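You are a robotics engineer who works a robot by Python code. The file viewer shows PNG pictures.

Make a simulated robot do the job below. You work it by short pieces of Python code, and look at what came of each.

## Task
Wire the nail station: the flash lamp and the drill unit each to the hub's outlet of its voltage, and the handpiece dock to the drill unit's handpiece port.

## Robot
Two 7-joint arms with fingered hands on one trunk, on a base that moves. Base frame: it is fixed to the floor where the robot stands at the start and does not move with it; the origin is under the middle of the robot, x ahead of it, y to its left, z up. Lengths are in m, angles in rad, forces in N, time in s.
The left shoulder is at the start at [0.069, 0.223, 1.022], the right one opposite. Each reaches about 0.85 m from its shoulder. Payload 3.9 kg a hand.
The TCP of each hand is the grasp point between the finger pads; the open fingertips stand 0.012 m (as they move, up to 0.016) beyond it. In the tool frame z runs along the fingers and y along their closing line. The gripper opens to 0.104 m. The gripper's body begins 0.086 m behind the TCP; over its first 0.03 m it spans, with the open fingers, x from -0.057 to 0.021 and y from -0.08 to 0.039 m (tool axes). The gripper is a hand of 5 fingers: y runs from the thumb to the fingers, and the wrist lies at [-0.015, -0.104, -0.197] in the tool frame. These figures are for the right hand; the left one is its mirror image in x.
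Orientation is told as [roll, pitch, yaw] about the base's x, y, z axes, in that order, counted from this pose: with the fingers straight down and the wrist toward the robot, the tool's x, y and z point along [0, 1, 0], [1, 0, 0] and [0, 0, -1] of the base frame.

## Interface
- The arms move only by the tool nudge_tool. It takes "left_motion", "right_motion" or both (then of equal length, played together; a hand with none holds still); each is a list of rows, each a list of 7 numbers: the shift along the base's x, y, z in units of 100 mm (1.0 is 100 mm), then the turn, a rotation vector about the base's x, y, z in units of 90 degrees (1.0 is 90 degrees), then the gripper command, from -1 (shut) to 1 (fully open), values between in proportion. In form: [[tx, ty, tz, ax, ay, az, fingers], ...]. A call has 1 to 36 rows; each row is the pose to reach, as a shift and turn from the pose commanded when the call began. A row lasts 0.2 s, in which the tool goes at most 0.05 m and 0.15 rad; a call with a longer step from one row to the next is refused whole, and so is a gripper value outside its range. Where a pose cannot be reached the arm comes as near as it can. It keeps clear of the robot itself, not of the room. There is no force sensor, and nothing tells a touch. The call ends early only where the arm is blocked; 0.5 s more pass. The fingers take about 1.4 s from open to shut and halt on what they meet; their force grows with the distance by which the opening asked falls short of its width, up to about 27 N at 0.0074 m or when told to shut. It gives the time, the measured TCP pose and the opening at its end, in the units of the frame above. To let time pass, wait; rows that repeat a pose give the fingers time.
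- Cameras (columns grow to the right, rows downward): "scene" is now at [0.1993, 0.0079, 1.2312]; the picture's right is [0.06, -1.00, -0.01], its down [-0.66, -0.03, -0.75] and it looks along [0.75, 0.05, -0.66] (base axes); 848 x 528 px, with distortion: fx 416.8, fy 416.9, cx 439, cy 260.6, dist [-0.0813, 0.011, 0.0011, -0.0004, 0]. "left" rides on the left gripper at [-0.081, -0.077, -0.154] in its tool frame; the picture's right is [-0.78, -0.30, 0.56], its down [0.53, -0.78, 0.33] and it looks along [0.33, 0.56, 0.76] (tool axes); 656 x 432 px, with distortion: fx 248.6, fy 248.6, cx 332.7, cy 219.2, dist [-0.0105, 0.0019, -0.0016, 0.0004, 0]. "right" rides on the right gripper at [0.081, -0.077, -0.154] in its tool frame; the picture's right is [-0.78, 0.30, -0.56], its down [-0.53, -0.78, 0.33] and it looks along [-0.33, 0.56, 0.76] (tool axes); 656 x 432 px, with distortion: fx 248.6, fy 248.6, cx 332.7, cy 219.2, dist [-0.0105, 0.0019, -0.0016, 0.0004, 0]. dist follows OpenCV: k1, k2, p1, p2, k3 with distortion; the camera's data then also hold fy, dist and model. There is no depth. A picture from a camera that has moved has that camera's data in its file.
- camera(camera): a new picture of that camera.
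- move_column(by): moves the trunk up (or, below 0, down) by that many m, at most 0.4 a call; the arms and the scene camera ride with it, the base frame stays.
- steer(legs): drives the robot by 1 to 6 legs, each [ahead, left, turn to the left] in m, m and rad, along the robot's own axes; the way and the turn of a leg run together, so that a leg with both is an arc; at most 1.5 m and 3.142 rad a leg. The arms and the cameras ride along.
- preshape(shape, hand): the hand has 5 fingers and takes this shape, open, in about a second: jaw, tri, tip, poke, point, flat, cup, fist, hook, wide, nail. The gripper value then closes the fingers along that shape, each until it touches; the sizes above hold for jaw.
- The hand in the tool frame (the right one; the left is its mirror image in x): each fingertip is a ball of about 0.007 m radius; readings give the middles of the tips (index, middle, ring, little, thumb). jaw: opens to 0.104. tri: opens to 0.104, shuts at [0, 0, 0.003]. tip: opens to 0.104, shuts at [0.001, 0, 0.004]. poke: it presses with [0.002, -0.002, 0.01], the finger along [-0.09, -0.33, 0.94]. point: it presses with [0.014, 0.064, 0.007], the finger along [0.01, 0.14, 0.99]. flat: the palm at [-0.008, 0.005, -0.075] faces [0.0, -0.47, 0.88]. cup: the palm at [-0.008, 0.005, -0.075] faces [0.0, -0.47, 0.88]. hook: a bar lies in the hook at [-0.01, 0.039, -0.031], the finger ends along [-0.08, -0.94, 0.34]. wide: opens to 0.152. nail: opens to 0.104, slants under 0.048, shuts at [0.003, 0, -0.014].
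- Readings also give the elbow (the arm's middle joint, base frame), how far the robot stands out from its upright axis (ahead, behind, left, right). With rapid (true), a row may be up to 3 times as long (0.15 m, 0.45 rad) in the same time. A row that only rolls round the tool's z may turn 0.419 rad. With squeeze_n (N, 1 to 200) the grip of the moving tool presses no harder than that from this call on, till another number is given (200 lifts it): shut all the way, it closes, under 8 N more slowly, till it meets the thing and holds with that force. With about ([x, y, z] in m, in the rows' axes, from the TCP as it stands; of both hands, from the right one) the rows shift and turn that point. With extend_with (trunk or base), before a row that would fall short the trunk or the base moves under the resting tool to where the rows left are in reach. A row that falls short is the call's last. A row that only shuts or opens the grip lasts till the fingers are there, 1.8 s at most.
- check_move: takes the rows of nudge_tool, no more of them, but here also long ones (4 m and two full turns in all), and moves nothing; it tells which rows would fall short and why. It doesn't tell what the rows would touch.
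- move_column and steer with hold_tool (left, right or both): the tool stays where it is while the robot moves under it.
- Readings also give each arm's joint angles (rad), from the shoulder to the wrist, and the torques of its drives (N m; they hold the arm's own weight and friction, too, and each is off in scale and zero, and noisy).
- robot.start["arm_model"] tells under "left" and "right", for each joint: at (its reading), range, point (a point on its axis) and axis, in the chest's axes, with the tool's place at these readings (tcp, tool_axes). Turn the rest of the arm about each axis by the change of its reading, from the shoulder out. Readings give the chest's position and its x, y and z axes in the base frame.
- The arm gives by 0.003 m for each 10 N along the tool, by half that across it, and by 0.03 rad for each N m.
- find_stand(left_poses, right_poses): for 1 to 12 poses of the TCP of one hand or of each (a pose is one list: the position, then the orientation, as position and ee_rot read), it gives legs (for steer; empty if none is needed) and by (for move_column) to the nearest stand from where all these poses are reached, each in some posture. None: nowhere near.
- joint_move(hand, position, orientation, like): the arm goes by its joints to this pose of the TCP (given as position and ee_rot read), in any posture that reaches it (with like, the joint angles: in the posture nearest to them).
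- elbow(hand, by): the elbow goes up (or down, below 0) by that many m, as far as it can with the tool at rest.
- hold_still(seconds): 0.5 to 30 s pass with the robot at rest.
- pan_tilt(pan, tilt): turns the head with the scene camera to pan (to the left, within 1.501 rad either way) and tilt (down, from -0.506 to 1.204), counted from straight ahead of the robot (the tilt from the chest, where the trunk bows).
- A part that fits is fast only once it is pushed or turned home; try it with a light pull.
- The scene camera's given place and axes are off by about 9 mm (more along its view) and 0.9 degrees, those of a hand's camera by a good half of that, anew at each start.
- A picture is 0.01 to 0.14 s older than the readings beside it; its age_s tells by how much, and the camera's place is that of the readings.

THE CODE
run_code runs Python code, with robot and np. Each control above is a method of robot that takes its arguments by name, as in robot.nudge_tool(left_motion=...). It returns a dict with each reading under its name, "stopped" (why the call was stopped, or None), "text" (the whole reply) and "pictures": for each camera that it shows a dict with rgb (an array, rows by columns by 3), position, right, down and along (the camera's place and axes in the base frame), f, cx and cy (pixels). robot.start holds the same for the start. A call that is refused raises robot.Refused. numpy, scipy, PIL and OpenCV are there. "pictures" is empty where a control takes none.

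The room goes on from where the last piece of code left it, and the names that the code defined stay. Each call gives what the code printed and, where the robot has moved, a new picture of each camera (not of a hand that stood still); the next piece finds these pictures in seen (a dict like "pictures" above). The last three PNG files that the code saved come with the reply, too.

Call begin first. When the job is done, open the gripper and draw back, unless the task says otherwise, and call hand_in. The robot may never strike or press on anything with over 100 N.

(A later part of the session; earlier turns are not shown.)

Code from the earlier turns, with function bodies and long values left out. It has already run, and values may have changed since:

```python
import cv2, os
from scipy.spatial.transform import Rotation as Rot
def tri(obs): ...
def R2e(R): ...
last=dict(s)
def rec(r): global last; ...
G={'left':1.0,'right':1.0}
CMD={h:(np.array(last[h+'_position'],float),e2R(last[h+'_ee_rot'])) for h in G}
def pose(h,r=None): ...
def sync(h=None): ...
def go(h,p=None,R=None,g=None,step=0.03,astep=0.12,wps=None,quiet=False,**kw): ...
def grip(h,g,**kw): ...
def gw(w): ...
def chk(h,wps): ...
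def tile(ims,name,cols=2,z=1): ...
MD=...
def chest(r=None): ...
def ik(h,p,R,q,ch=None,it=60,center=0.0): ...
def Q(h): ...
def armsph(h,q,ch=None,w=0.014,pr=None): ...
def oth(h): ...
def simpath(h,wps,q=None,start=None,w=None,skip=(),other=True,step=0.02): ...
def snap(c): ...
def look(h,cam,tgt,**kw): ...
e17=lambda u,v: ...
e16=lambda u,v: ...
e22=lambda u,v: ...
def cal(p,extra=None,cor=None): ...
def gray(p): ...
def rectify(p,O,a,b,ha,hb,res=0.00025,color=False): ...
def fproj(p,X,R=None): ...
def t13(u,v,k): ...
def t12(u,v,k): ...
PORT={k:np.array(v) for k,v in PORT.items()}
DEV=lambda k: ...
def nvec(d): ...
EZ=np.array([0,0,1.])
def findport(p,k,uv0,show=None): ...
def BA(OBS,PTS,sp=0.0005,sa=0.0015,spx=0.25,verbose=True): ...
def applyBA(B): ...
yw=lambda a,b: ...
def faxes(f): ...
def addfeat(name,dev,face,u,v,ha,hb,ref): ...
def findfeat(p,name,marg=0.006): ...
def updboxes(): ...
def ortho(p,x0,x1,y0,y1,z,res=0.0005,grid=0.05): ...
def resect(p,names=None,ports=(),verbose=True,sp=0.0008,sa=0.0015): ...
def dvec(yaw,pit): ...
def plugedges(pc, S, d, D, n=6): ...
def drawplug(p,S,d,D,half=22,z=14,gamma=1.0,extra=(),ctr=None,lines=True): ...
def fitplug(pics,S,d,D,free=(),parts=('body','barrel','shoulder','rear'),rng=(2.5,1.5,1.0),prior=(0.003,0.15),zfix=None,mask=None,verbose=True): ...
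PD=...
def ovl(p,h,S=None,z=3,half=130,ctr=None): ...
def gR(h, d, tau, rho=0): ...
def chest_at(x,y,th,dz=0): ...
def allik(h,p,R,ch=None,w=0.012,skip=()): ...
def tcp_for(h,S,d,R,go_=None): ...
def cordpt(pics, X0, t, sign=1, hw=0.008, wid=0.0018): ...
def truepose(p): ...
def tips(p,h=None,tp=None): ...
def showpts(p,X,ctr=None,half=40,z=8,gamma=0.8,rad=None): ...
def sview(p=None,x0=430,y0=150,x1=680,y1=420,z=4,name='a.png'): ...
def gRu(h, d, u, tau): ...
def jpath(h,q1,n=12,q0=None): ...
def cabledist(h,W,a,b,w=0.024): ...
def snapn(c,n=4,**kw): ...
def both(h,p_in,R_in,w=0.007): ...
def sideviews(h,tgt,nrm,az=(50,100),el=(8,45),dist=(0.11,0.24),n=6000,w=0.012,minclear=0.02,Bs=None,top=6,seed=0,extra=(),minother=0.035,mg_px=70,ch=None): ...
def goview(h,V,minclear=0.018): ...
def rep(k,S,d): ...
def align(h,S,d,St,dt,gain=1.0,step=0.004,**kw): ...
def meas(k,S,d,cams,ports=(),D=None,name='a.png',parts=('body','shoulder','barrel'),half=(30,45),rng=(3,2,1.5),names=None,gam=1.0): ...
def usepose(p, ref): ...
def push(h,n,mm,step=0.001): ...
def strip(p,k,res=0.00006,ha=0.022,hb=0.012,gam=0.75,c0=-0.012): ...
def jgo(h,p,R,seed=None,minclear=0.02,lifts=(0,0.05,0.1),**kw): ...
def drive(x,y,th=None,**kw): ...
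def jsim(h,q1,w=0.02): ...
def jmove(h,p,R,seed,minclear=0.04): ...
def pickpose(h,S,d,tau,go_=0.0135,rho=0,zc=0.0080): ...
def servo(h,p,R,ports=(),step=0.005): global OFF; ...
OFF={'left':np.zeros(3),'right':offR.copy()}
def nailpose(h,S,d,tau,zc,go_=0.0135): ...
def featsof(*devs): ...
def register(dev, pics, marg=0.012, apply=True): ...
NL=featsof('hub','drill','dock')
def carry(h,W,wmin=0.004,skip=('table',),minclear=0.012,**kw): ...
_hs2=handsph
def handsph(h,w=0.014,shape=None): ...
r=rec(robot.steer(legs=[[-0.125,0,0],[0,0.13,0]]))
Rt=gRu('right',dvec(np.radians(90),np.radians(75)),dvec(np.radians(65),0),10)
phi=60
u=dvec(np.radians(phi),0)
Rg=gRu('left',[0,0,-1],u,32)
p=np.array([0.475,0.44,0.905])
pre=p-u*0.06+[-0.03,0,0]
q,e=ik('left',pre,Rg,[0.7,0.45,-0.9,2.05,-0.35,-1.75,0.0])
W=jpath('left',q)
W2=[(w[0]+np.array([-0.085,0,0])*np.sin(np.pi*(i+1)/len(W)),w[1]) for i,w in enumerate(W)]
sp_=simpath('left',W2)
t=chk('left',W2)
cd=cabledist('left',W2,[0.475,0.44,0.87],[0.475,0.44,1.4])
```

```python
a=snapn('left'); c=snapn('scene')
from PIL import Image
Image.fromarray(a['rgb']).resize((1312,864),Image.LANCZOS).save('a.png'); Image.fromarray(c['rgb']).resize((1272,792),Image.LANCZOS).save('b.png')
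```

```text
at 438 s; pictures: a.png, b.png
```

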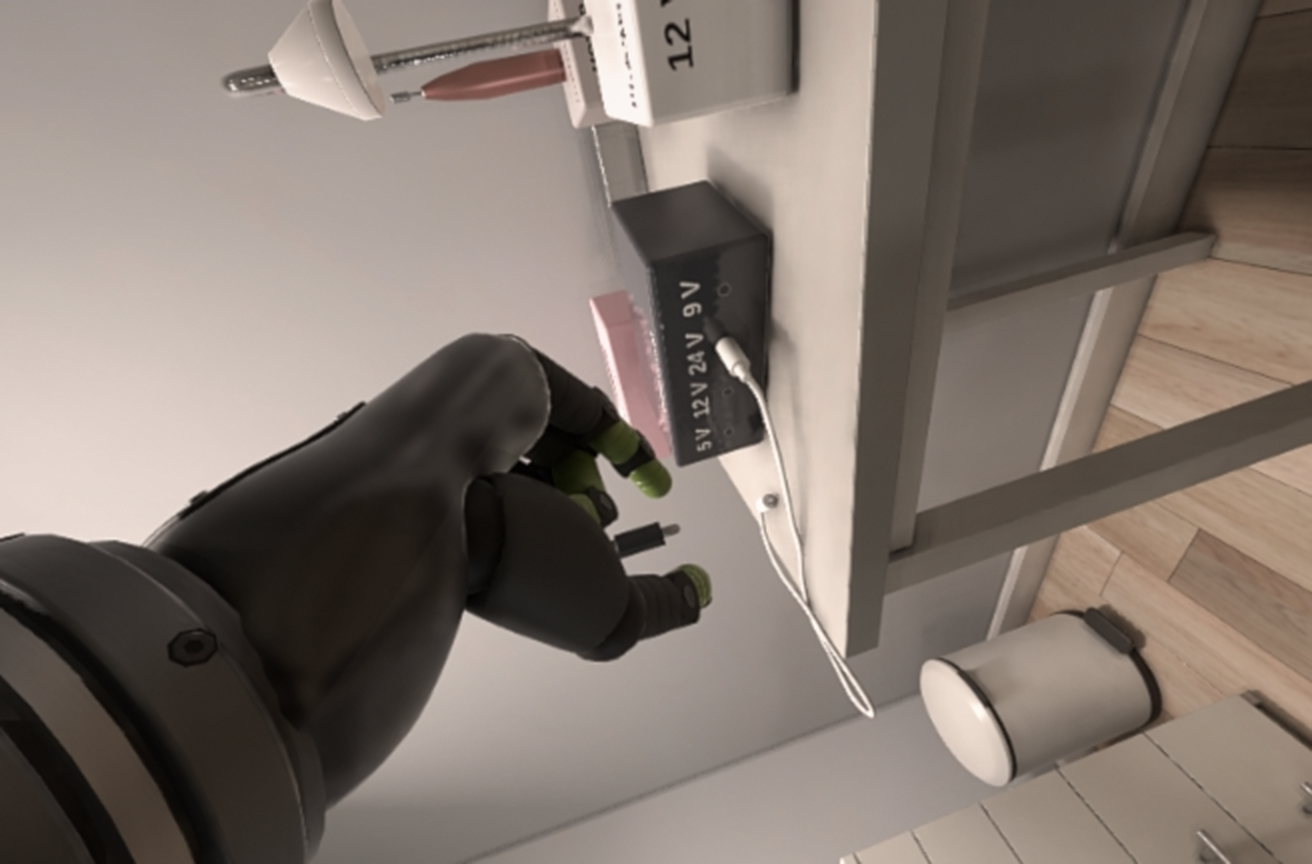

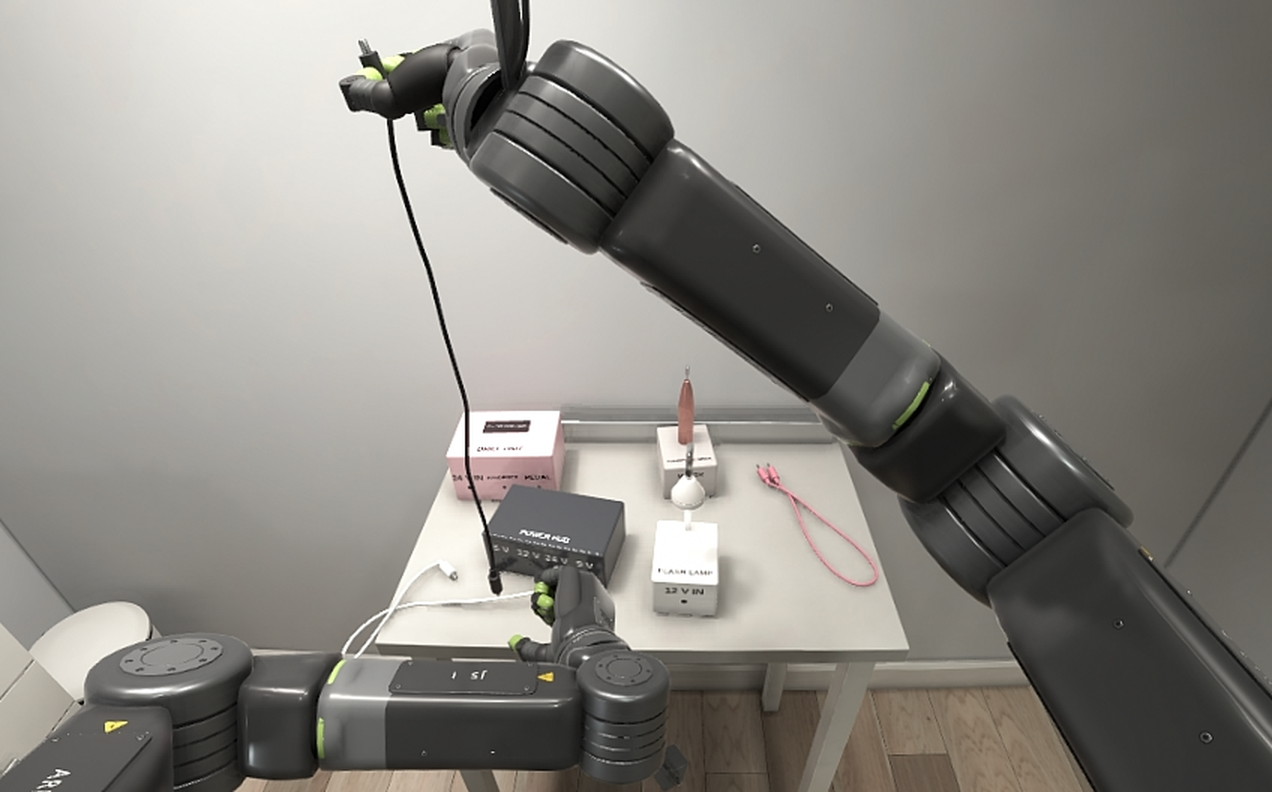

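```python
resect(a,names=NL); resect(c,names=NL)
T,r1=tri([(cal(a),np.array([339.5,263.8])),(cal(c),np.array([332,396.5]))])
Rr,r2=tri([(cal(a),np.array([308.3,273])),(cal(c),np.array([329,384]))])
print(T,r1,Rr,r2,np.linalg.norm(T-Rr))
d=(T-Rr)/np.linalg.norm(T-Rr); S=T-d*0.0095; print(S,d)
S,d,_=fitplug([a,c],S,d,PD['big'],parts=('body','shoulder','barrel'),rng=(3,2,1.5))
tile([drawplug(a,S,d,PD['big'],30,13),drawplug(c,S,d,PD['big'],20,19)],'a.png',2)
print(d)
```

```text
resect 140 left 4 max px 0.08 Th9 [-0.  -0.3 -0.1] [ 0.02  0.04 -0.04]
resect 141 scene 7 max px 0.19 TdrD [ 0.1 -0.   0.4] [-0.    0.   -0.04]
[0.4654 0.4276 0.8939] [array([-0.1, -0.2]), array([-0.1,  0.1])] [0.4654 0.4272 0.9261] [array([0.1, 0.1]), array([ 0.1, -0.1])] 0.03221805332254566
[0.4654 0.4275 0.9034] [-0.0001  0.0115 -0.9999]
plug S [0.4662 0.4277 0.9031] yaw/pitch [-144.1  -88.4] {} n [45, 38] med 0.4
[-0.0228 -0.0165 -0.9996]
at 438 s; pictures: a.png
```

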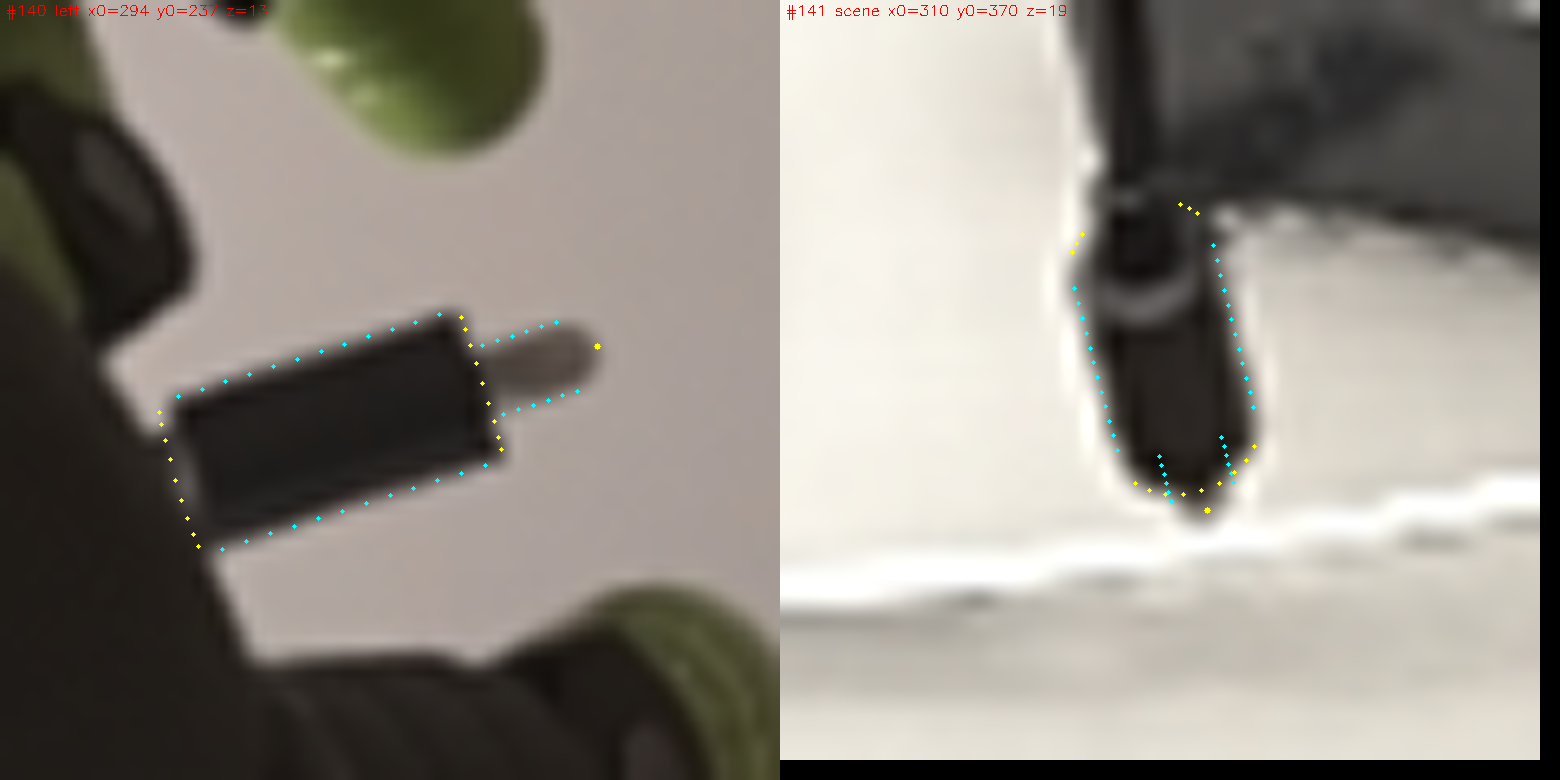

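```python
print(OFF, CMD['left'], pose('left')[0], truepose(a))
dd=np.array([-0.01,0,-1.]); dd/=np.linalg.norm(dd)
Rg=gRu('left',dd,u,32); pg=tcp_for('left',S,dd,Rg,0.014); print(pg,u)
W=[(pg-u*0.045,Rg),(pg,Rg)]
print(simpath('left',W,w=0.03), cabledist('left',W,S-dd*0.045,np.array([0.470,0.435,1.1]),0.03))
```

```text
{'left': array([0., 0., 0.]), 'right': array([ 0.0012, -0.0014,  0.0001])} (array([0.415, 0.388, 0.905]), array([[ 0.265 ,  0.866 ,  0.424 ],
       [ 0.4589, -0.5   ,  0.7344],
       [ 0.848 ,  0.    , -0.5299]])) [0.4151 0.3887 0.9045] (array([0.4141, 0.3881, 0.9046]), array([[ 0.2639,  0.8652,  0.4264],
       [ 0.4601, -0.5015,  0.7327],
       [ 0.8477,  0.0029, -0.5304]]))
[0.4649 0.4252 0.919 ] [0.5   0.866 0.   ]
{'q': array([ 0.9985,  0.4684, -1.4894,  1.7472, -0.0753, -1.689 ,  0.5143]), 'err': np.float64(0.0), 'clear': (0.0785, 'hub', 14, 4), 'other': 0.166} -0.007
at 438 s; pictures: none, as the robot has not moved
```

```python
OFF['left']=np.array([0.0009,-0.0001,0.0004])
go('left',pg-u*0.045+OFF['left'],Rg,step=0.012)
go('left',pg+OFF['left'],Rg,step=0.008)
a=resect(snapn('left'),names=NL); c=resect(snapn('scene'),names=NL)
S2,d2,_=fitplug([a,c],S,d,PD['big'],parts=('body','shoulder','barrel'),rng=(3,2,1.5))
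x,Rt=truepose(a); print('true-pg',(x-pg)*1e3); tp=tips(a); print(tp, 'mid rel axis (tool)',Rt.T@(tp.mean(0)-(S2-d2*0.014))*1e3)
tile([drawplug(a,S2,d2,PD['big'],65,6,extra=list(tp)),drawplug(c,S2,d2,PD['big'],30,13,extra=list(tp))],'a.png',2)
```

```text
left at [0.4437 0.3875 0.9194] rpy [ 57.8   0.4 -30. ] err mm [ 0.4  1.4 -0. ] deg [-0.  -0.1 -0. ] w 0.0273
left at [0.4641 0.4233 0.9181] rpy [ 57.7   0.5 -30.1] err mm [-1.7 -1.8 -1.3] deg [-0.  -0.  -0.1] w 0.0273
resect 142 left 4 max px 0.05 Th12 [-0.1  0.2 -0.3] [-0.01  0.01 -0.01]
resect 143 scene 4 max px 0.24 TdrD [ 0.1 -0.2  0.3] [-0.01 -0.01 -0.05]
plug S [0.4669 0.428  0.9029] yaw/pitch [-135.5  -89.6] {} n [45, 40] med 0.38
true-pg [-0.0233 -1.3509 -0.3883]
[[0.4859 0.4156 0.9163]
 [0.4464 0.4378 0.9169]] mid rel axis (tool) [-1.1497 -0.0139 -1.1738]
at 441 s; pictures: scene, left, a.png
```

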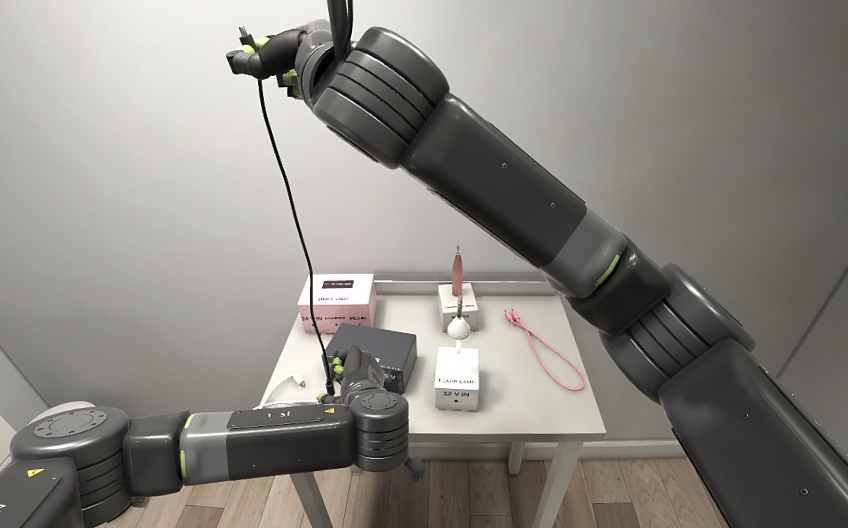

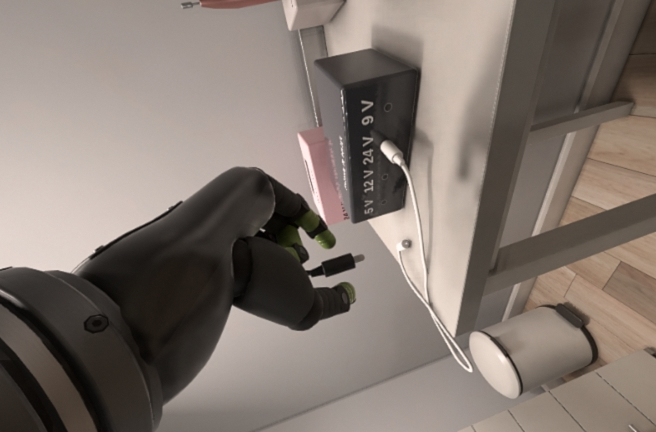

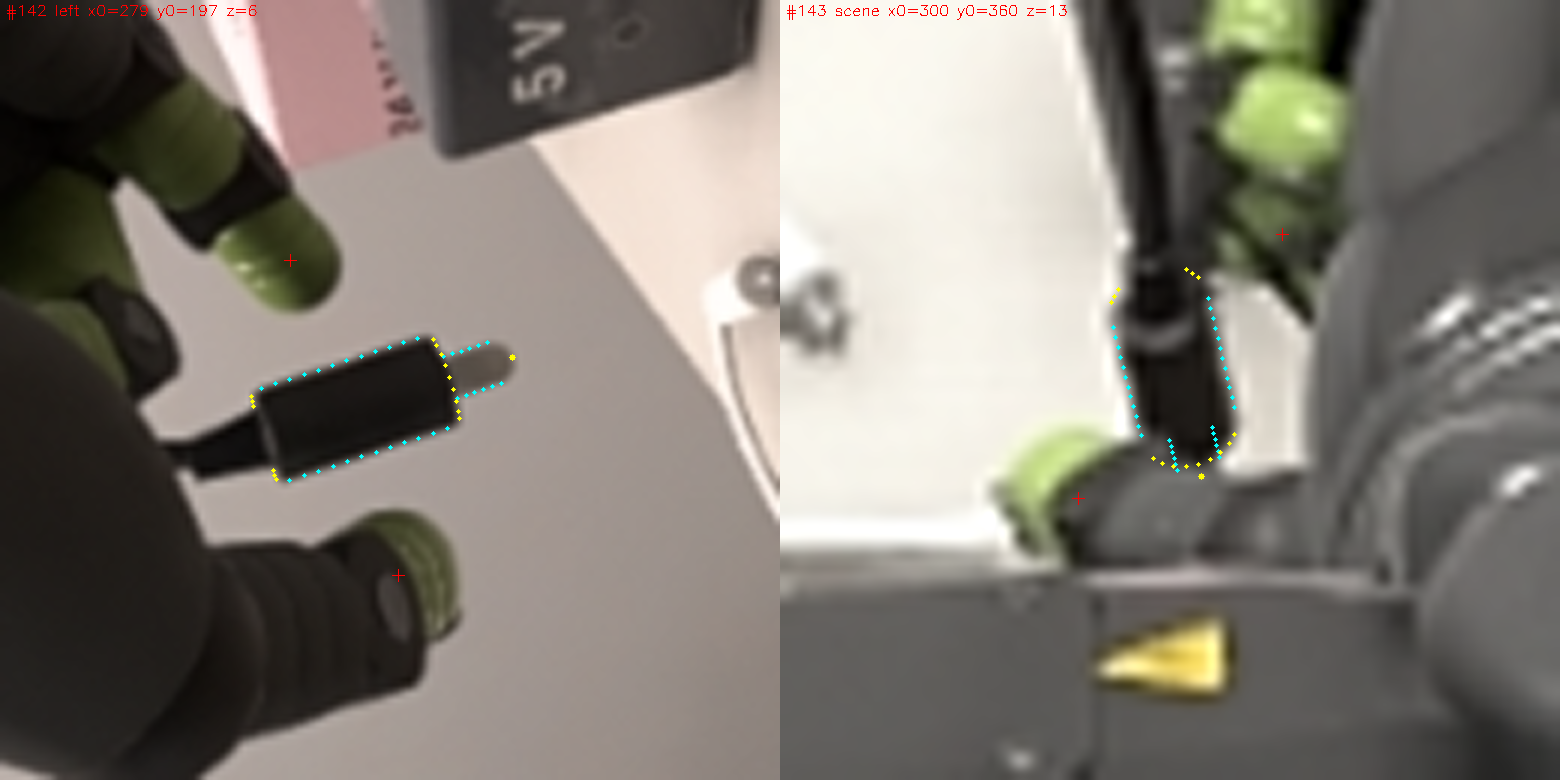

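```python
go('left',CMD['left'][0]+u*0.0021,step=0.002)
a=resect(snapn('left'),names=NL); x,Rt=truepose(a); tp=tips(a); print('mid rel axis (tool)',Rt.T@(tp.mean(0)-(S2-d2*0.014))*1e3, (tp.mean(0)-S2)@u*1e3)
grip('left',gw(0.02),squeeze_n=10)
grip('left',-1,squeeze_n=10)
print(last['left_grip_width'],last['left_fingertips'])
a=resect(snapn('left'),names=NL); c=resect(snapn('scene'),names=NL); tp=tips(a)
tile([drawplug(a,S2,d2,PD['big'],65,6,extra=list(tp)),drawplug(c,S2,d2,PD['big'],30,13,extra=list(tp))],'a.png',2)
```

```text
left at [0.4656 0.426  0.9206] rpy [ 57.7   0.5 -30.1] err mm [-1.3 -0.9  1.2] deg [-0.  -0.  -0.1] w 0.0273
resect 144 left 4 max px 0.02 Th12 [ 0.2 -0.5  0. ] [ 0.03  0.02 -0.01]
mid rel axis (tool) [ 0.2956 -0.9973  0.1761] 0.407701292244128
left at [0.4656 0.4258 0.9207] rpy [ 57.7   0.5 -30.1] err mm [-1.3 -1.1  1.3] deg [-0.  -0.  -0.1] w 0.0177
left at [0.4656 0.4258 0.9207] rpy [ 57.7   0.5 -30.1] err mm [-1.3 -1.1  1.3] deg [-0.  -0.  -0.1] w 0.0071
0.0071 [[-0.0014, 0.0109, 0.0039], [0.0093, -0.003, -0.0529], [0.0241, -0.0077, -0.061], [0.0355, -0.009, -0.0667], [0.0003, -0.0112, 0.0023]]
resect 145 left 4 max px 0.04 Th5 [ 0.2 -0.4  0. ] [ 0.02  0.03 -0.02]
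resect 146 scene 4 max px 0.23 TdrD [ 0.1 -0.2  0.4] [-0.01 -0.01 -0.03]
at 444 s; pictures: scene, left, a.png
```

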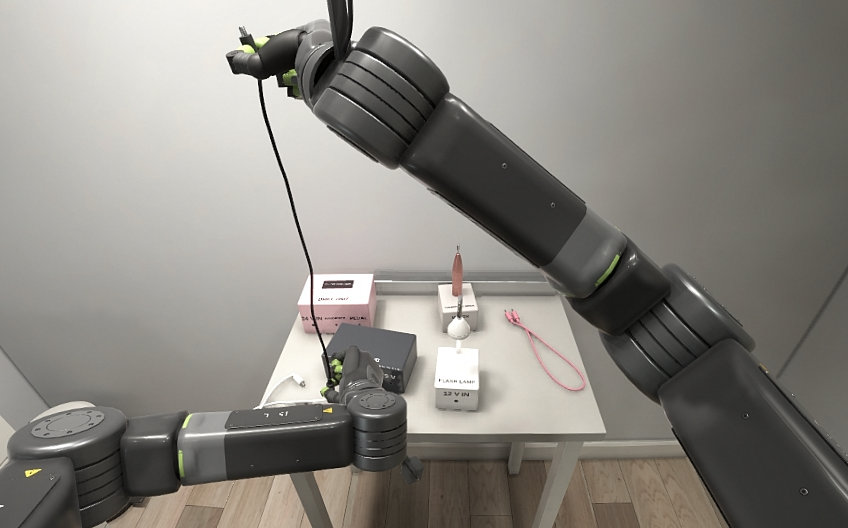

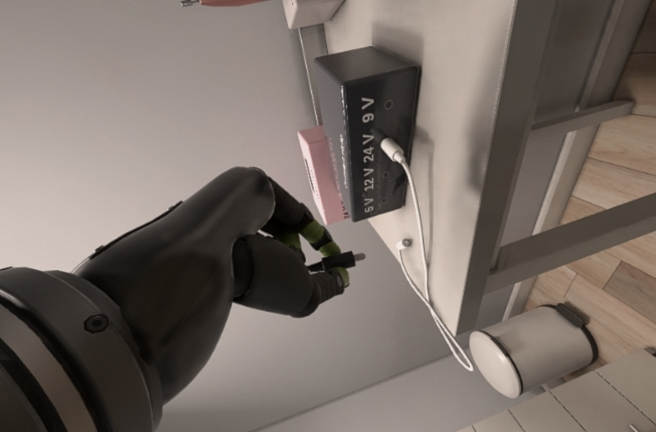

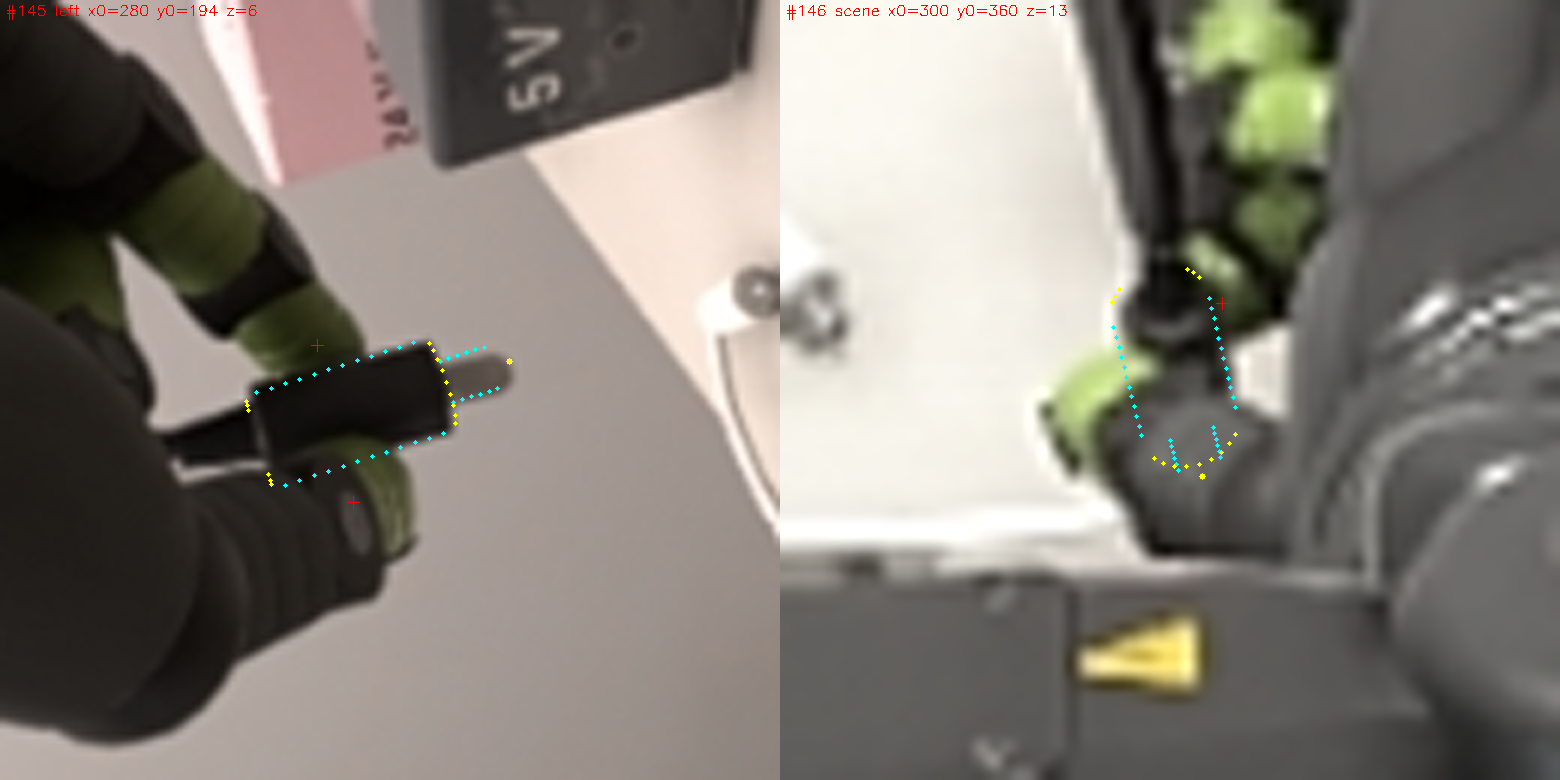

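```python
S3,d3,_=fitplug([a],S2,d2,PD['big'],parts=('shoulder','barrel','body'),rng=(3,2,1.5),prior=(0.0015,0.1),mask=lambda p,e:e[0]!='body' or e[3]>-0.006 or True)
x,Rt=truepose(a); INH={'left':(Rt.T@(S3-x),Rt.T@d3)}; print(INH)
n,l=nvec('hub'); print(n,l)
Rin=gR('left',n,32,-30); pin=tcp_for('left',PORT['h12'],n,Rin,0.014); print(pin, np.degrees(R2e(Rin)))
pL,RL=CMD['left']; pR,RR=CMD['right']
ch=chest()
def stage(moves,q=None,cur=None,w=0.008):
    q=dict(q or {h:Q(h) for h in G}); cur=dict(cur or {h:CMD[h] for h in G})
    for h,W in moves:
        o=oth(h); W=[(np.array(p,float),R) for p,R in W]
        r=simpath(h,W,q=q[h],start=cur[h],w=w,other=armsph(o,q[o],ch,w),skip=())
        q[h]=r['q']; cur[h]=(W[-1][0],W[-1][1]); print(h,r['q'].round(2),r['err'],r['clear'],r['other'],'sep',np.linalg.norm(cur['left'][0]-cur['right'][0]).round(3))
    return q,cur
R1=gR('left',dvec(-90),32,0)
mv=[('left',[((0.46,0.43,1.0),RL)]),('right',[((0.57,0.42,1.30),RR)]),('left',[((0.46,0.45,1.0),R1)]),('right',[((0.57,0.33,1.22),RR)]),('right',[((0.48,0.27,1.2),RR)]),
    ('left',[(pin-n*0.07+EZ*0.13,Rin)]),('left',[(pin-n*0.045,Rin)]),('left',[(pin,Rin)])]
_=stage(mv); print(MD['left']['rng'].T, MD['right']['rng'].T)
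```

```text
plug S [0.4672 0.4287 0.9032] yaw/pitch [119.1 -85.8] {} n [36] med 0.33
{'left': (array([-0.0117,  0.0005,  0.0116]), array([-0.8226, -0.057 ,  0.5657]))}
[ 0.9387 -0.3448  0.    ] [0.3448 0.9387 0.    ]
[0.5475 0.4107 0.8326] [-32.      30.      69.8319]
Traceback (most recent call last):
  File "code96", line 14, in <module>
    R1=gR('left',dvec(-90),32,0)
                 ~~~~^^^^^
TypeError: dvec() missing 1 required positional argument: 'pit'
at 444 s; pictures: none, as the robot has not moved
```

```python
R1=gR('left',[0,-1,0],32,0)
mv=[('left',[((0.46,0.43,1.0),RL)]),('right',[((0.57,0.42,1.30),RR)]),('left',[((0.46,0.45,1.0),R1)]),('right',[((0.57,0.33,1.22),RR)]),('right',[((0.48,0.27,1.2),RR)]),
    ('left',[(pin-n*0.07+EZ*0.13,Rin)]),('left',[(pin-n*0.045,Rin)]),('left',[(pin,Rin)])]
_=stage(mv); print(MD['left']['rng'].T, MD['right']['rng'].T)
```

```text
left [ 1.14  0.51 -1.44  1.9   0.06 -1.82  0.44] 0.0 (0.0956, 'hub', 14, 0) 0.133 sep 0.415
right [ 1.23 -0.05 -0.86  1.3   0.23 -0.65  2.06] 0.0 (0.2209, 'arc', 31, 7) 0.063 sep 0.32
left [ 0.77  0.97 -0.78  1.9   0.97 -0.97  1.1 ] 0.0 (0.1381, 'shade', 5, 0) 0.058 sep 0.321
right [ 1.02  0.16 -0.8   1.44  0.34 -0.52  1.89] 0.0 (0.1371, 'arc', 4, 6) 0.132 sep 0.274
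right [ 0.76  0.35 -0.66  1.88  0.37 -0.65  1.84] 0.0 (0.1276, 'arc', 8, 3) 0.165 sep 0.27
left [ 0.75  0.59 -0.7   1.82  0.56 -1.69  2.37] 0.0 (0.1094, 'hub', 15, 10) 0.145 sep 0.289
left [ 0.57  0.44 -0.67  1.52  0.34 -1.38  2.25] 0.0 (0.0158, 'table', 15, 6) 0.148 sep 0.4
left [ 0.66  0.33 -0.62  1.31  0.3  -1.33  2.16] 0.0 (0.0054, 'hub', 15, 2) 0.178 sep 0.399
[[-1.1519 -0.4014 -2.5656  0.0349 -2.8623 -2.0071 -3.002 ]
 [ 2.9671  2.5656  2.5656  2.5133  2.8623  2.0071  3.002 ]] [[-1.1519 -0.4014 -2.5656  0.0349 -2.8623 -2.0071 -3.002 ]
 [ 2.9671  2.5656  2.5656  2.5133  2.8623  2.0071  3.002 ]]
at 444 s; pictures: none, as the robot has not moved
```

```python
ok=carry('left',[(np.array([0.46,0.43,1.0]),RL)],step=0.012)
ok=ok and carry('right',[(np.array([0.58,0.42,1.29]),RR)],step=0.012)
Rh=Rot.from_rotvec(Rot.from_matrix(R1@RL.T).as_rotvec()*0.5).as_matrix()@RL
ok=ok and carry('left',[(np.array([0.46,0.44,1.0]),Rh)],astep=0.07)
print(ok)
```

```text
left at [0.4593 0.4283 0.9983] rpy [ 57.6   0.4 -30.1] err mm [-0.7 -1.7 -1.7] deg [-0.1 -0.  -0.1] w 0.0072
right at [0.58   0.4233 1.2886] rpy [ 86.3  -6.6 -24.9] err mm [ 0.   3.3 -1.4] deg [-0.2 -0.1  0.1] w 0.0072
left at [0.4589 0.4394 0.9995] rpy [ 13.   -5.8 -15. ] err mm [-1.1 -0.6 -0.5] deg [0.1 0.1 0.2] w 0.0071
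True
at 453 s; pictures: scene, right, left
```

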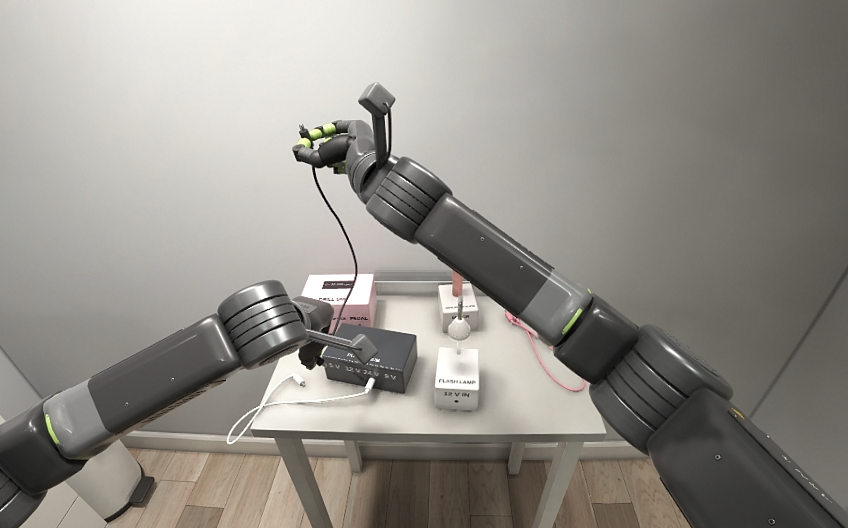

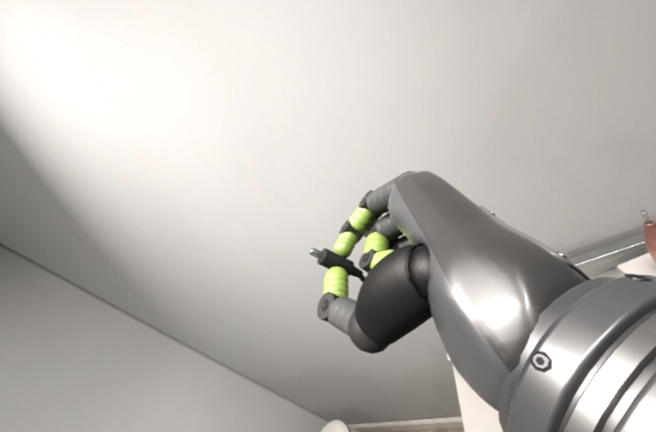

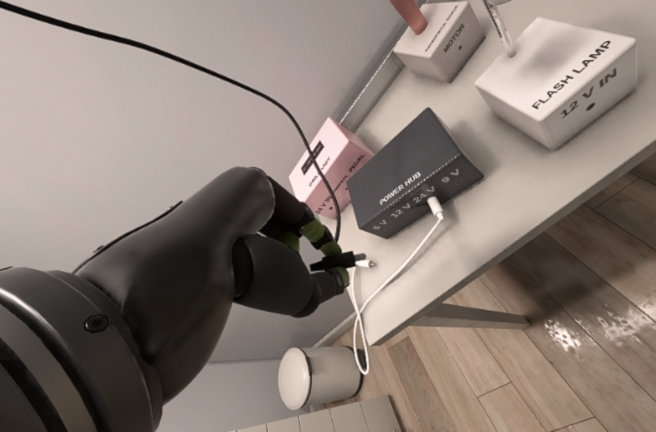

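```python
ok=carry('right',[(np.array([0.58,0.39,1.24]),RR)],step=0.012)
ok=ok and carry('left',[(np.array([0.46,0.45,1.0]),R1)],astep=0.07)
R2=Rot.from_rotvec(Rot.from_matrix(Rin@R1.T).as_rotvec()*0.4).as_matrix()@R1
ok=ok and carry('right',[(np.array([0.56,0.33,1.20]),RR)],step=0.012)
print(ok)
```

```text
right at [0.5783 0.3925 1.2392] rpy [ 86.3  -6.6 -24.9] err mm [-1.7  2.5 -0.8] deg [-0.2 -0.1  0.1] w 0.0072
left at [0.4586 0.4499 1.0011] rpy [-32.1  -0.1   0.3] err mm [-1.4 -0.1  1.1] deg [-0.1 -0.1  0.3] w 0.0071
right at [0.5587 0.3336 1.1998] rpy [ 86.3  -6.6 -25. ] err mm [-1.3  3.6 -0.2] deg [-0.2 -0.1  0. ] w 0.0072
True
at 459 s; pictures: scene, right, left
```

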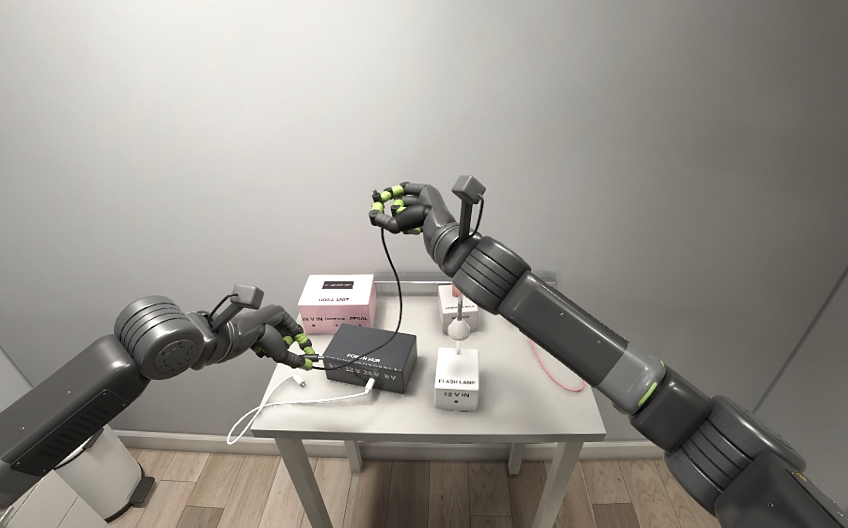

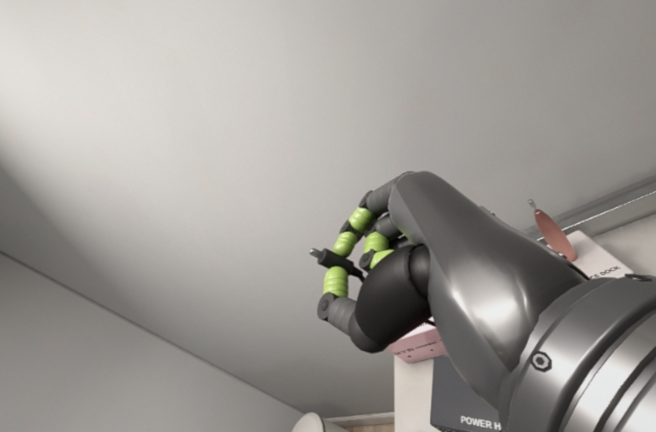

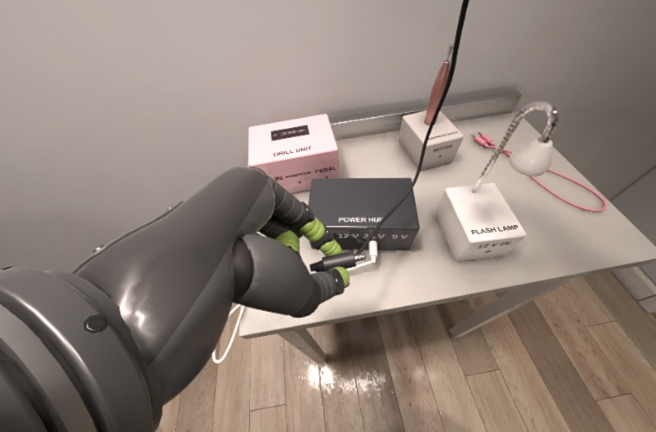

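```python
ok=carry('right',[(np.array([0.45,0.27,1.19]),RR)],step=0.012)
ok=ok and carry('left',[(pin-n*0.085+EZ*0.13,Rin)],astep=0.07)
print(ok)
Bs=both('left',pin,Rin); q_in,e=ik('left',pin,Rin,Q('left')); q_h,e=ik('left',pin-n*0.035,Rin,q_in)
Bs=np.vstack([armsph('left',q_h,w=0.007),armsph('left',q_in,w=0.007)])
V=sideviews('right',PORT['h12']-n*0.004,n,az=(55,100),el=(10,45),Bs=Bs,extra=(PORT['h12']-n*0.03,),n=20000,top=10)
for o in V: print(round(o[0],2),o[1].round(3),np.degrees(R2e(o[2])).round(0),o[3].round(2),o[4],o[5])
```

```text
right at [0.4488 0.2726 1.1901] rpy [ 86.3  -6.6 -25. ] err mm [-1.2  2.6  0.1] deg [-0.2 -0.1  0. ] w 0.0072
left at [0.4654 0.4396 0.9621] rpy [-31.7  29.7  70. ] err mm [-2.3 -0.4 -0.5] deg [ 0.4  0.1 -0. ] w 0.0076
True
1.95 [0.411 0.472 0.804] [108.  81.  -4.] [ 0.58 -0.03 -1.09  1.03  1.07 -0.48  2.27] (0.0464, 'table', 13) (57, 18, 0.183, 0.037, 46)
2.06 [0.416 0.466 0.781] [ 88.  75. -17.] [ 0.69 -0.04 -1.23  0.87  1.39 -0.45  1.92] (0.031, 'table', 13) (60, 18, 0.164, 0.043, 48)
2.07 [0.423 0.427 0.767] [   0.   78. -120.] [ 0.49 -0.12 -0.78  1.03  0.66 -0.85  2.51] (0.0345, 'table', 11) (66, 13, 0.192, 0.049, 47)
2.1 [0.592 0.334 0.972] [-83. -19.  82.] [ 1.05  0.08 -1.57  1.01 -1.29 -0.53  1.23] (0.0447, 'shade', 1) (57, 19, 0.175, 0.039, 45)
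2.14 [0.415 0.418 0.771] [ 46.  73. -69.] [ 0.47 -0.04 -0.87  1.14  0.57 -0.78  2.45] (0.0376, 'table', 13) (63, 18, 0.205, 0.06, 44)
2.16 [0.404 0.437 0.787] [ 85.  73. -27.] [ 0.51  0.04 -1.06  1.14  0.81 -0.49  2.34] (0.0428, 'table', 13) (59, 16, 0.212, 0.061, 42)
2.18 [0.372 0.384 0.761] [ 57.  53. -35.] [ 0.58  0.21 -1.19  1.3   0.7  -0.66  2.15] (0.0471, 'table', 13) (57, 21, 0.233, 0.12, 49)
2.19 [0.399 0.392 0.754] [ 63.  64. -44.] [ 0.51  0.11 -1.05  1.17  0.69 -0.6   2.29] (0.0354, 'table', 13) (63, 15, 0.224, 0.097, 46)
2.19 [0.395 0.43  0.8  ] [ 27.  72. -65.] [ 0.75  0.02 -1.12  1.05  1.12 -0.94  2.12] (0.0364, 'table', 5) (65, 35, 0.171, 0.055, 49)
2.25 [0.596 0.33  0.954] [-78. -29.  83.] [ 0.95  0.06 -1.42  0.89 -1.71 -0.5   1.69] (0.031, 'shade', 2) (57, 14, 0.168, 0.049, 43)
at 466 s; pictures: scene, right, left
```

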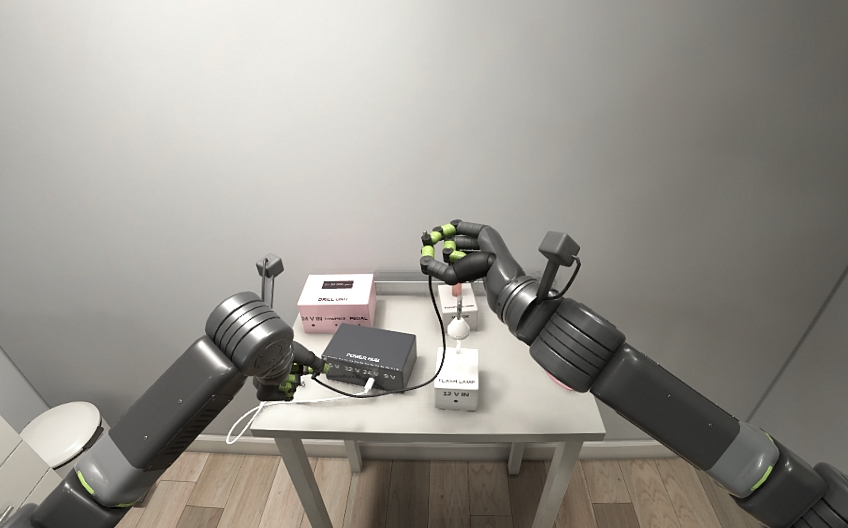

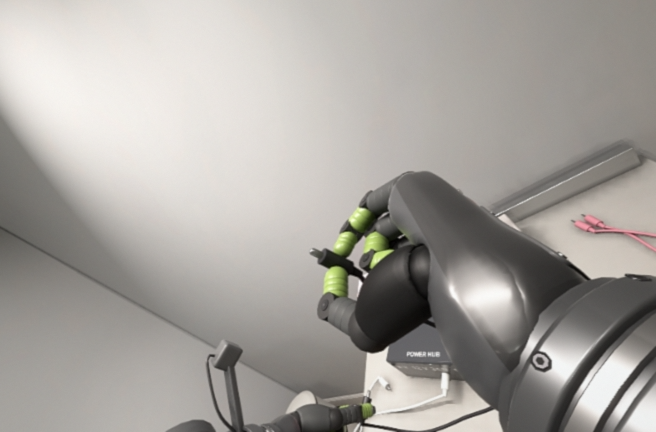

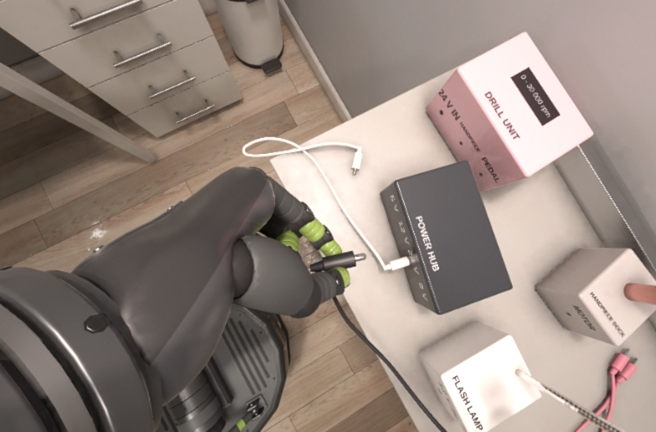

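```python
V=sideviews('right',PORT['h12']-n*0.004,n,az=(45,80),el=(8,28),dist=(0.16,0.28),Bs=Bs,extra=(PORT['h12']-n*0.03,),n=25000,top=40,minclear=0.035,minother=0.08,seed=3)
for i,o in enumerate(V[:25]): print(i,round(o[0],2),o[1].round(3),np.degrees(R2e(o[2])).round(0),'d',o[2][:,0].round(1),o[3].round(2),o[4],o[5])
```

```text
0 2.02 [0.378 0.405 0.743] [ 73.  56. -25.] d [ 0.8 -0.1  0.5] [ 0.62  0.17 -1.35  1.12  0.86 -0.32  2.17] (0.0459, 'table', 13) (57, 12, 0.229, 0.118, 50)
1 2.02 [0.395 0.416 0.755] [ 57.  58. -47.] d [ 0.9 -0.2  0.4] [ 0.48  0.03 -1.02  1.18  0.49 -0.7   2.32] (0.041, 'table', 13) (54, 20, 0.21, 0.088, 48)
2 2.05 [0.379 0.404 0.746] [ 69.  53. -28.] d [ 0.8 -0.   0.6] [ 0.59  0.16 -1.28  1.16  0.74 -0.4   2.18] (0.044, 'table', 13) (56, 14, 0.228, 0.116, 49)
3 2.06 [0.391 0.427 0.772] [ 90.  71. -12.] d [ 0.9 -0.2  0.3] [ 0.72  0.13 -1.41  1.03  1.55 -0.33  1.84] (0.0455, 'table', 13) (64, 12, 0.204, 0.082, 48)
4 2.07 [0.378 0.412 0.739] [ 73.  54. -35.] d [ 0.8 -0.2  0.6] [ 0.39  0.07 -1.04  1.17  0.36 -0.44  2.35] (0.0533, 'table', 13) (51, 11, 0.242, 0.117, 49)
5 2.14 [0.387 0.429 0.749] [ 73.  49. -31.] d [ 0.8 -0.1  0.6] [ 0.43  0.03 -1.07  1.13  0.32 -0.42  2.32] (0.0428, 'table', 13) (47, 15, 0.229, 0.103, 46)
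6 2.15 [0.394 0.395 0.755] [ 48.  52. -57.] d [ 0.9 -0.1  0.5] [ 0.44  0.02 -0.96  1.26  0.3  -0.88  2.38] (0.0408, 'table', 13) (53, 23, 0.219, 0.095, 48)
7 2.16 [0.387 0.423 0.75 ] [ 77.  51. -28.] d [ 0.8 -0.2  0.6] [ 0.46  0.07 -1.12  1.12  0.43 -0.34  2.32] (0.0423, 'table', 13) (51, 13, 0.234, 0.105, 45)
8 2.17 [0.392 0.419 0.769] [ 80.  66. -31.] d [ 0.9 -0.3  0.4] [ 0.46  0.08 -1.06  1.18  0.67 -0.47  2.35] (0.0481, 'table', 13) (58, 14, 0.23, 0.087, 44)
9 2.19 [0.382 0.417 0.778] [ 75.  70. -35.] d [ 0.9 -0.3  0.3] [ 0.45  0.1  -1.02  1.26  0.69 -0.58  2.36] (0.0596, 'table', 13) (58, 15, 0.234, 0.09, 45)
10 2.2 [0.402 0.365 0.776] [ -18.   69. -140.] d [ 0.8 -0.5 -0.1] [ 0.46 -0.01 -0.7   1.25  0.65 -1.16  2.62] (0.0416, 'table', 11) (74, 15, 0.241, 0.093, 48)
11 2.23 [0.369 0.399 0.811] [ 62.  77. -29.] d [1.  0.  0.2] [ 0.73  0.22 -1.23  1.22  1.41 -0.76  1.94] (0.0538, 'table', 5) (70, 25, 0.215, 0.092, 49)
12 2.26 [0.38  0.373 0.776] [ -16.   73. -141.] d [ 0.8 -0.6 -0.1] [ 0.32 -0.01 -0.67  1.37  0.55 -1.09  2.65] (0.0661, 'table', 11) (67, 12, 0.261, 0.104, 49)
13 2.28 [0.402 0.378 0.771] [ 39.  62. -70.] d [ 0.9 -0.3  0.3] [ 0.48  0.05 -0.89  1.28  0.5  -0.96  2.41] (0.0385, 'table', 13) (65, 23, 0.224, 0.089, 46)
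14 2.28 [0.371 0.39  0.805] [ 87.  83. -13.] d [ 1.  -0.2  0.1] [ 0.63  0.25 -1.17  1.25  1.41 -0.66  2.02] (0.0477, 'lamp', 23) (71, 16, 0.236, 0.102, 47)
15 2.31 [0.358 0.425 0.769] [ 91.  63. -22.] d [ 0.8 -0.4  0.5] [ 0.32  0.1  -1.02  1.27  0.46 -0.36  2.42] (0.0809, 'table', 13) (51, 10, 0.267, 0.118, 46)
16 2.31 [0.395 0.373 0.793] [  -1.   72. -115.] d [ 0.9 -0.4 -0. ] [ 0.49  0.05 -0.81  1.31  0.72 -1.11  2.53] (0.0566, 'table', 12) (72, 21, 0.237, 0.088, 46)
17 2.32 [0.368 0.407 0.809] [122.  82.  13.] d [ 0.9 -0.3  0.1] [ 0.56  0.23 -1.17  1.31  1.26 -0.49  2.2 ] (0.0723, 'lamp', 23) (65, 13, 0.247, 0.095, 45)
18 2.32 [0.393 0.375 0.807] [ -25.   68. -139.] d [ 0.9 -0.4 -0.2] [ 0.54  0.03 -0.77  1.28  0.81 -1.24  2.6 ] (0.047, 'shade', 23) (75, 22, 0.235, 0.085, 47)
19 2.33 [0.363 0.402 0.765] [ 89.  58. -13.] d [ 0.8 -0.2  0.5] [ 0.63  0.24 -1.44  1.2   0.89 -0.14  2.29] (0.0614, 'table', 13) (58, 10, 0.258, 0.125, 45)
20 2.33 [0.394 0.365 0.778] [ 32.  59. -78.] d [ 0.9 -0.3  0.3] [ 0.48  0.06 -0.88  1.35  0.45 -1.1   2.46] (0.0456, 'table', 13) (65, 26, 0.234, 0.097, 47)
21 2.34 [0.385 0.368 0.726] [ 66.  46. -52.] d [ 0.7 -0.3  0.6] [ 0.2  -0.02 -0.78  1.24 -0.16 -0.56  2.5 ] (0.0489, 'table', 13) (51, 10, 0.27, 0.136, 47)
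22 2.35 [0.332 0.414 0.81 ] [ 68.  71. -37.] d [ 0.9 -0.2  0.3] [ 0.38  0.19 -0.99  1.53  0.67 -0.78  2.39] (0.1069, 'table', 13) (54, 21, 0.27, 0.115, 50)
23 2.35 [0.377 0.353 0.772] [ 36.  77. -78.] d [ 0.9 -0.4  0.1] [ 0.4   0.19 -0.88  1.38  0.77 -0.82  2.42] (0.0672, 'table', 13) (70, 12, 0.272, 0.126, 47)
24 2.36 [0.365 0.385 0.79 ] [ 46.  70. -63.] d [ 0.9 -0.3  0.2] [ 0.4   0.14 -0.9   1.45  0.6  -0.91  2.43] (0.0761, 'table', 13) (61, 21, 0.256, 0.11, 47)
at 466 s; pictures: none, as the robot has not moved
```

```python
Sh,dh=INH['left']
def holdpose(h,S,d,Rn):
    Sh,dh=INH[h]; dn=Rn@dh; ax=np.cross(dn,d); R=Rot.from_rotvec(ax/max(np.linalg.norm(ax),1e-9)*np.arcsin(np.linalg.norm(ax))).as_matrix()@Rn
    return S-R@Sh,R
ph,Rh=holdpose('left',PORT['h12']-n*0.035+EZ*0.003,n,Rin)
ok=carry('left',[(ph+EZ*0.07-n*0.01,Rh),(ph,Rh)],minclear=0.008)
o=V[17]; W=[(np.array([0.38,0.29,1.0]),Rot.from_rotvec(Rot.from_matrix(o[2]@RR.T).as_rotvec()*0.6).as_matrix()@RR),(np.array([0.36,0.33,0.86]),o[2]),(o[1],o[2])]
print(simpath('right',W,w=0.01))
```

```text
left at [0.5043 0.4232 0.906 ] rpy [-32.7  30.   73.8] err mm [-0.3 -2.  -0.4] deg [-0.  -0.   0.2] w 0.0076
left at [0.5124 0.4205 0.8347] rpy [-32.3  29.9  73.8] err mm [-1.6 -1.2 -1.7] deg [0.2 0.2 0. ] w 0.0076
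{'q': array([ 0.2916,  0.027 , -0.6595,  1.3082,  1.0098, -0.8204,  1.9571]), 'err': np.float64(0.0), 'clear': (0.0723, 'lamp', 23, 23), 'other': 0.087}
at 471 s; pictures: scene, left
```

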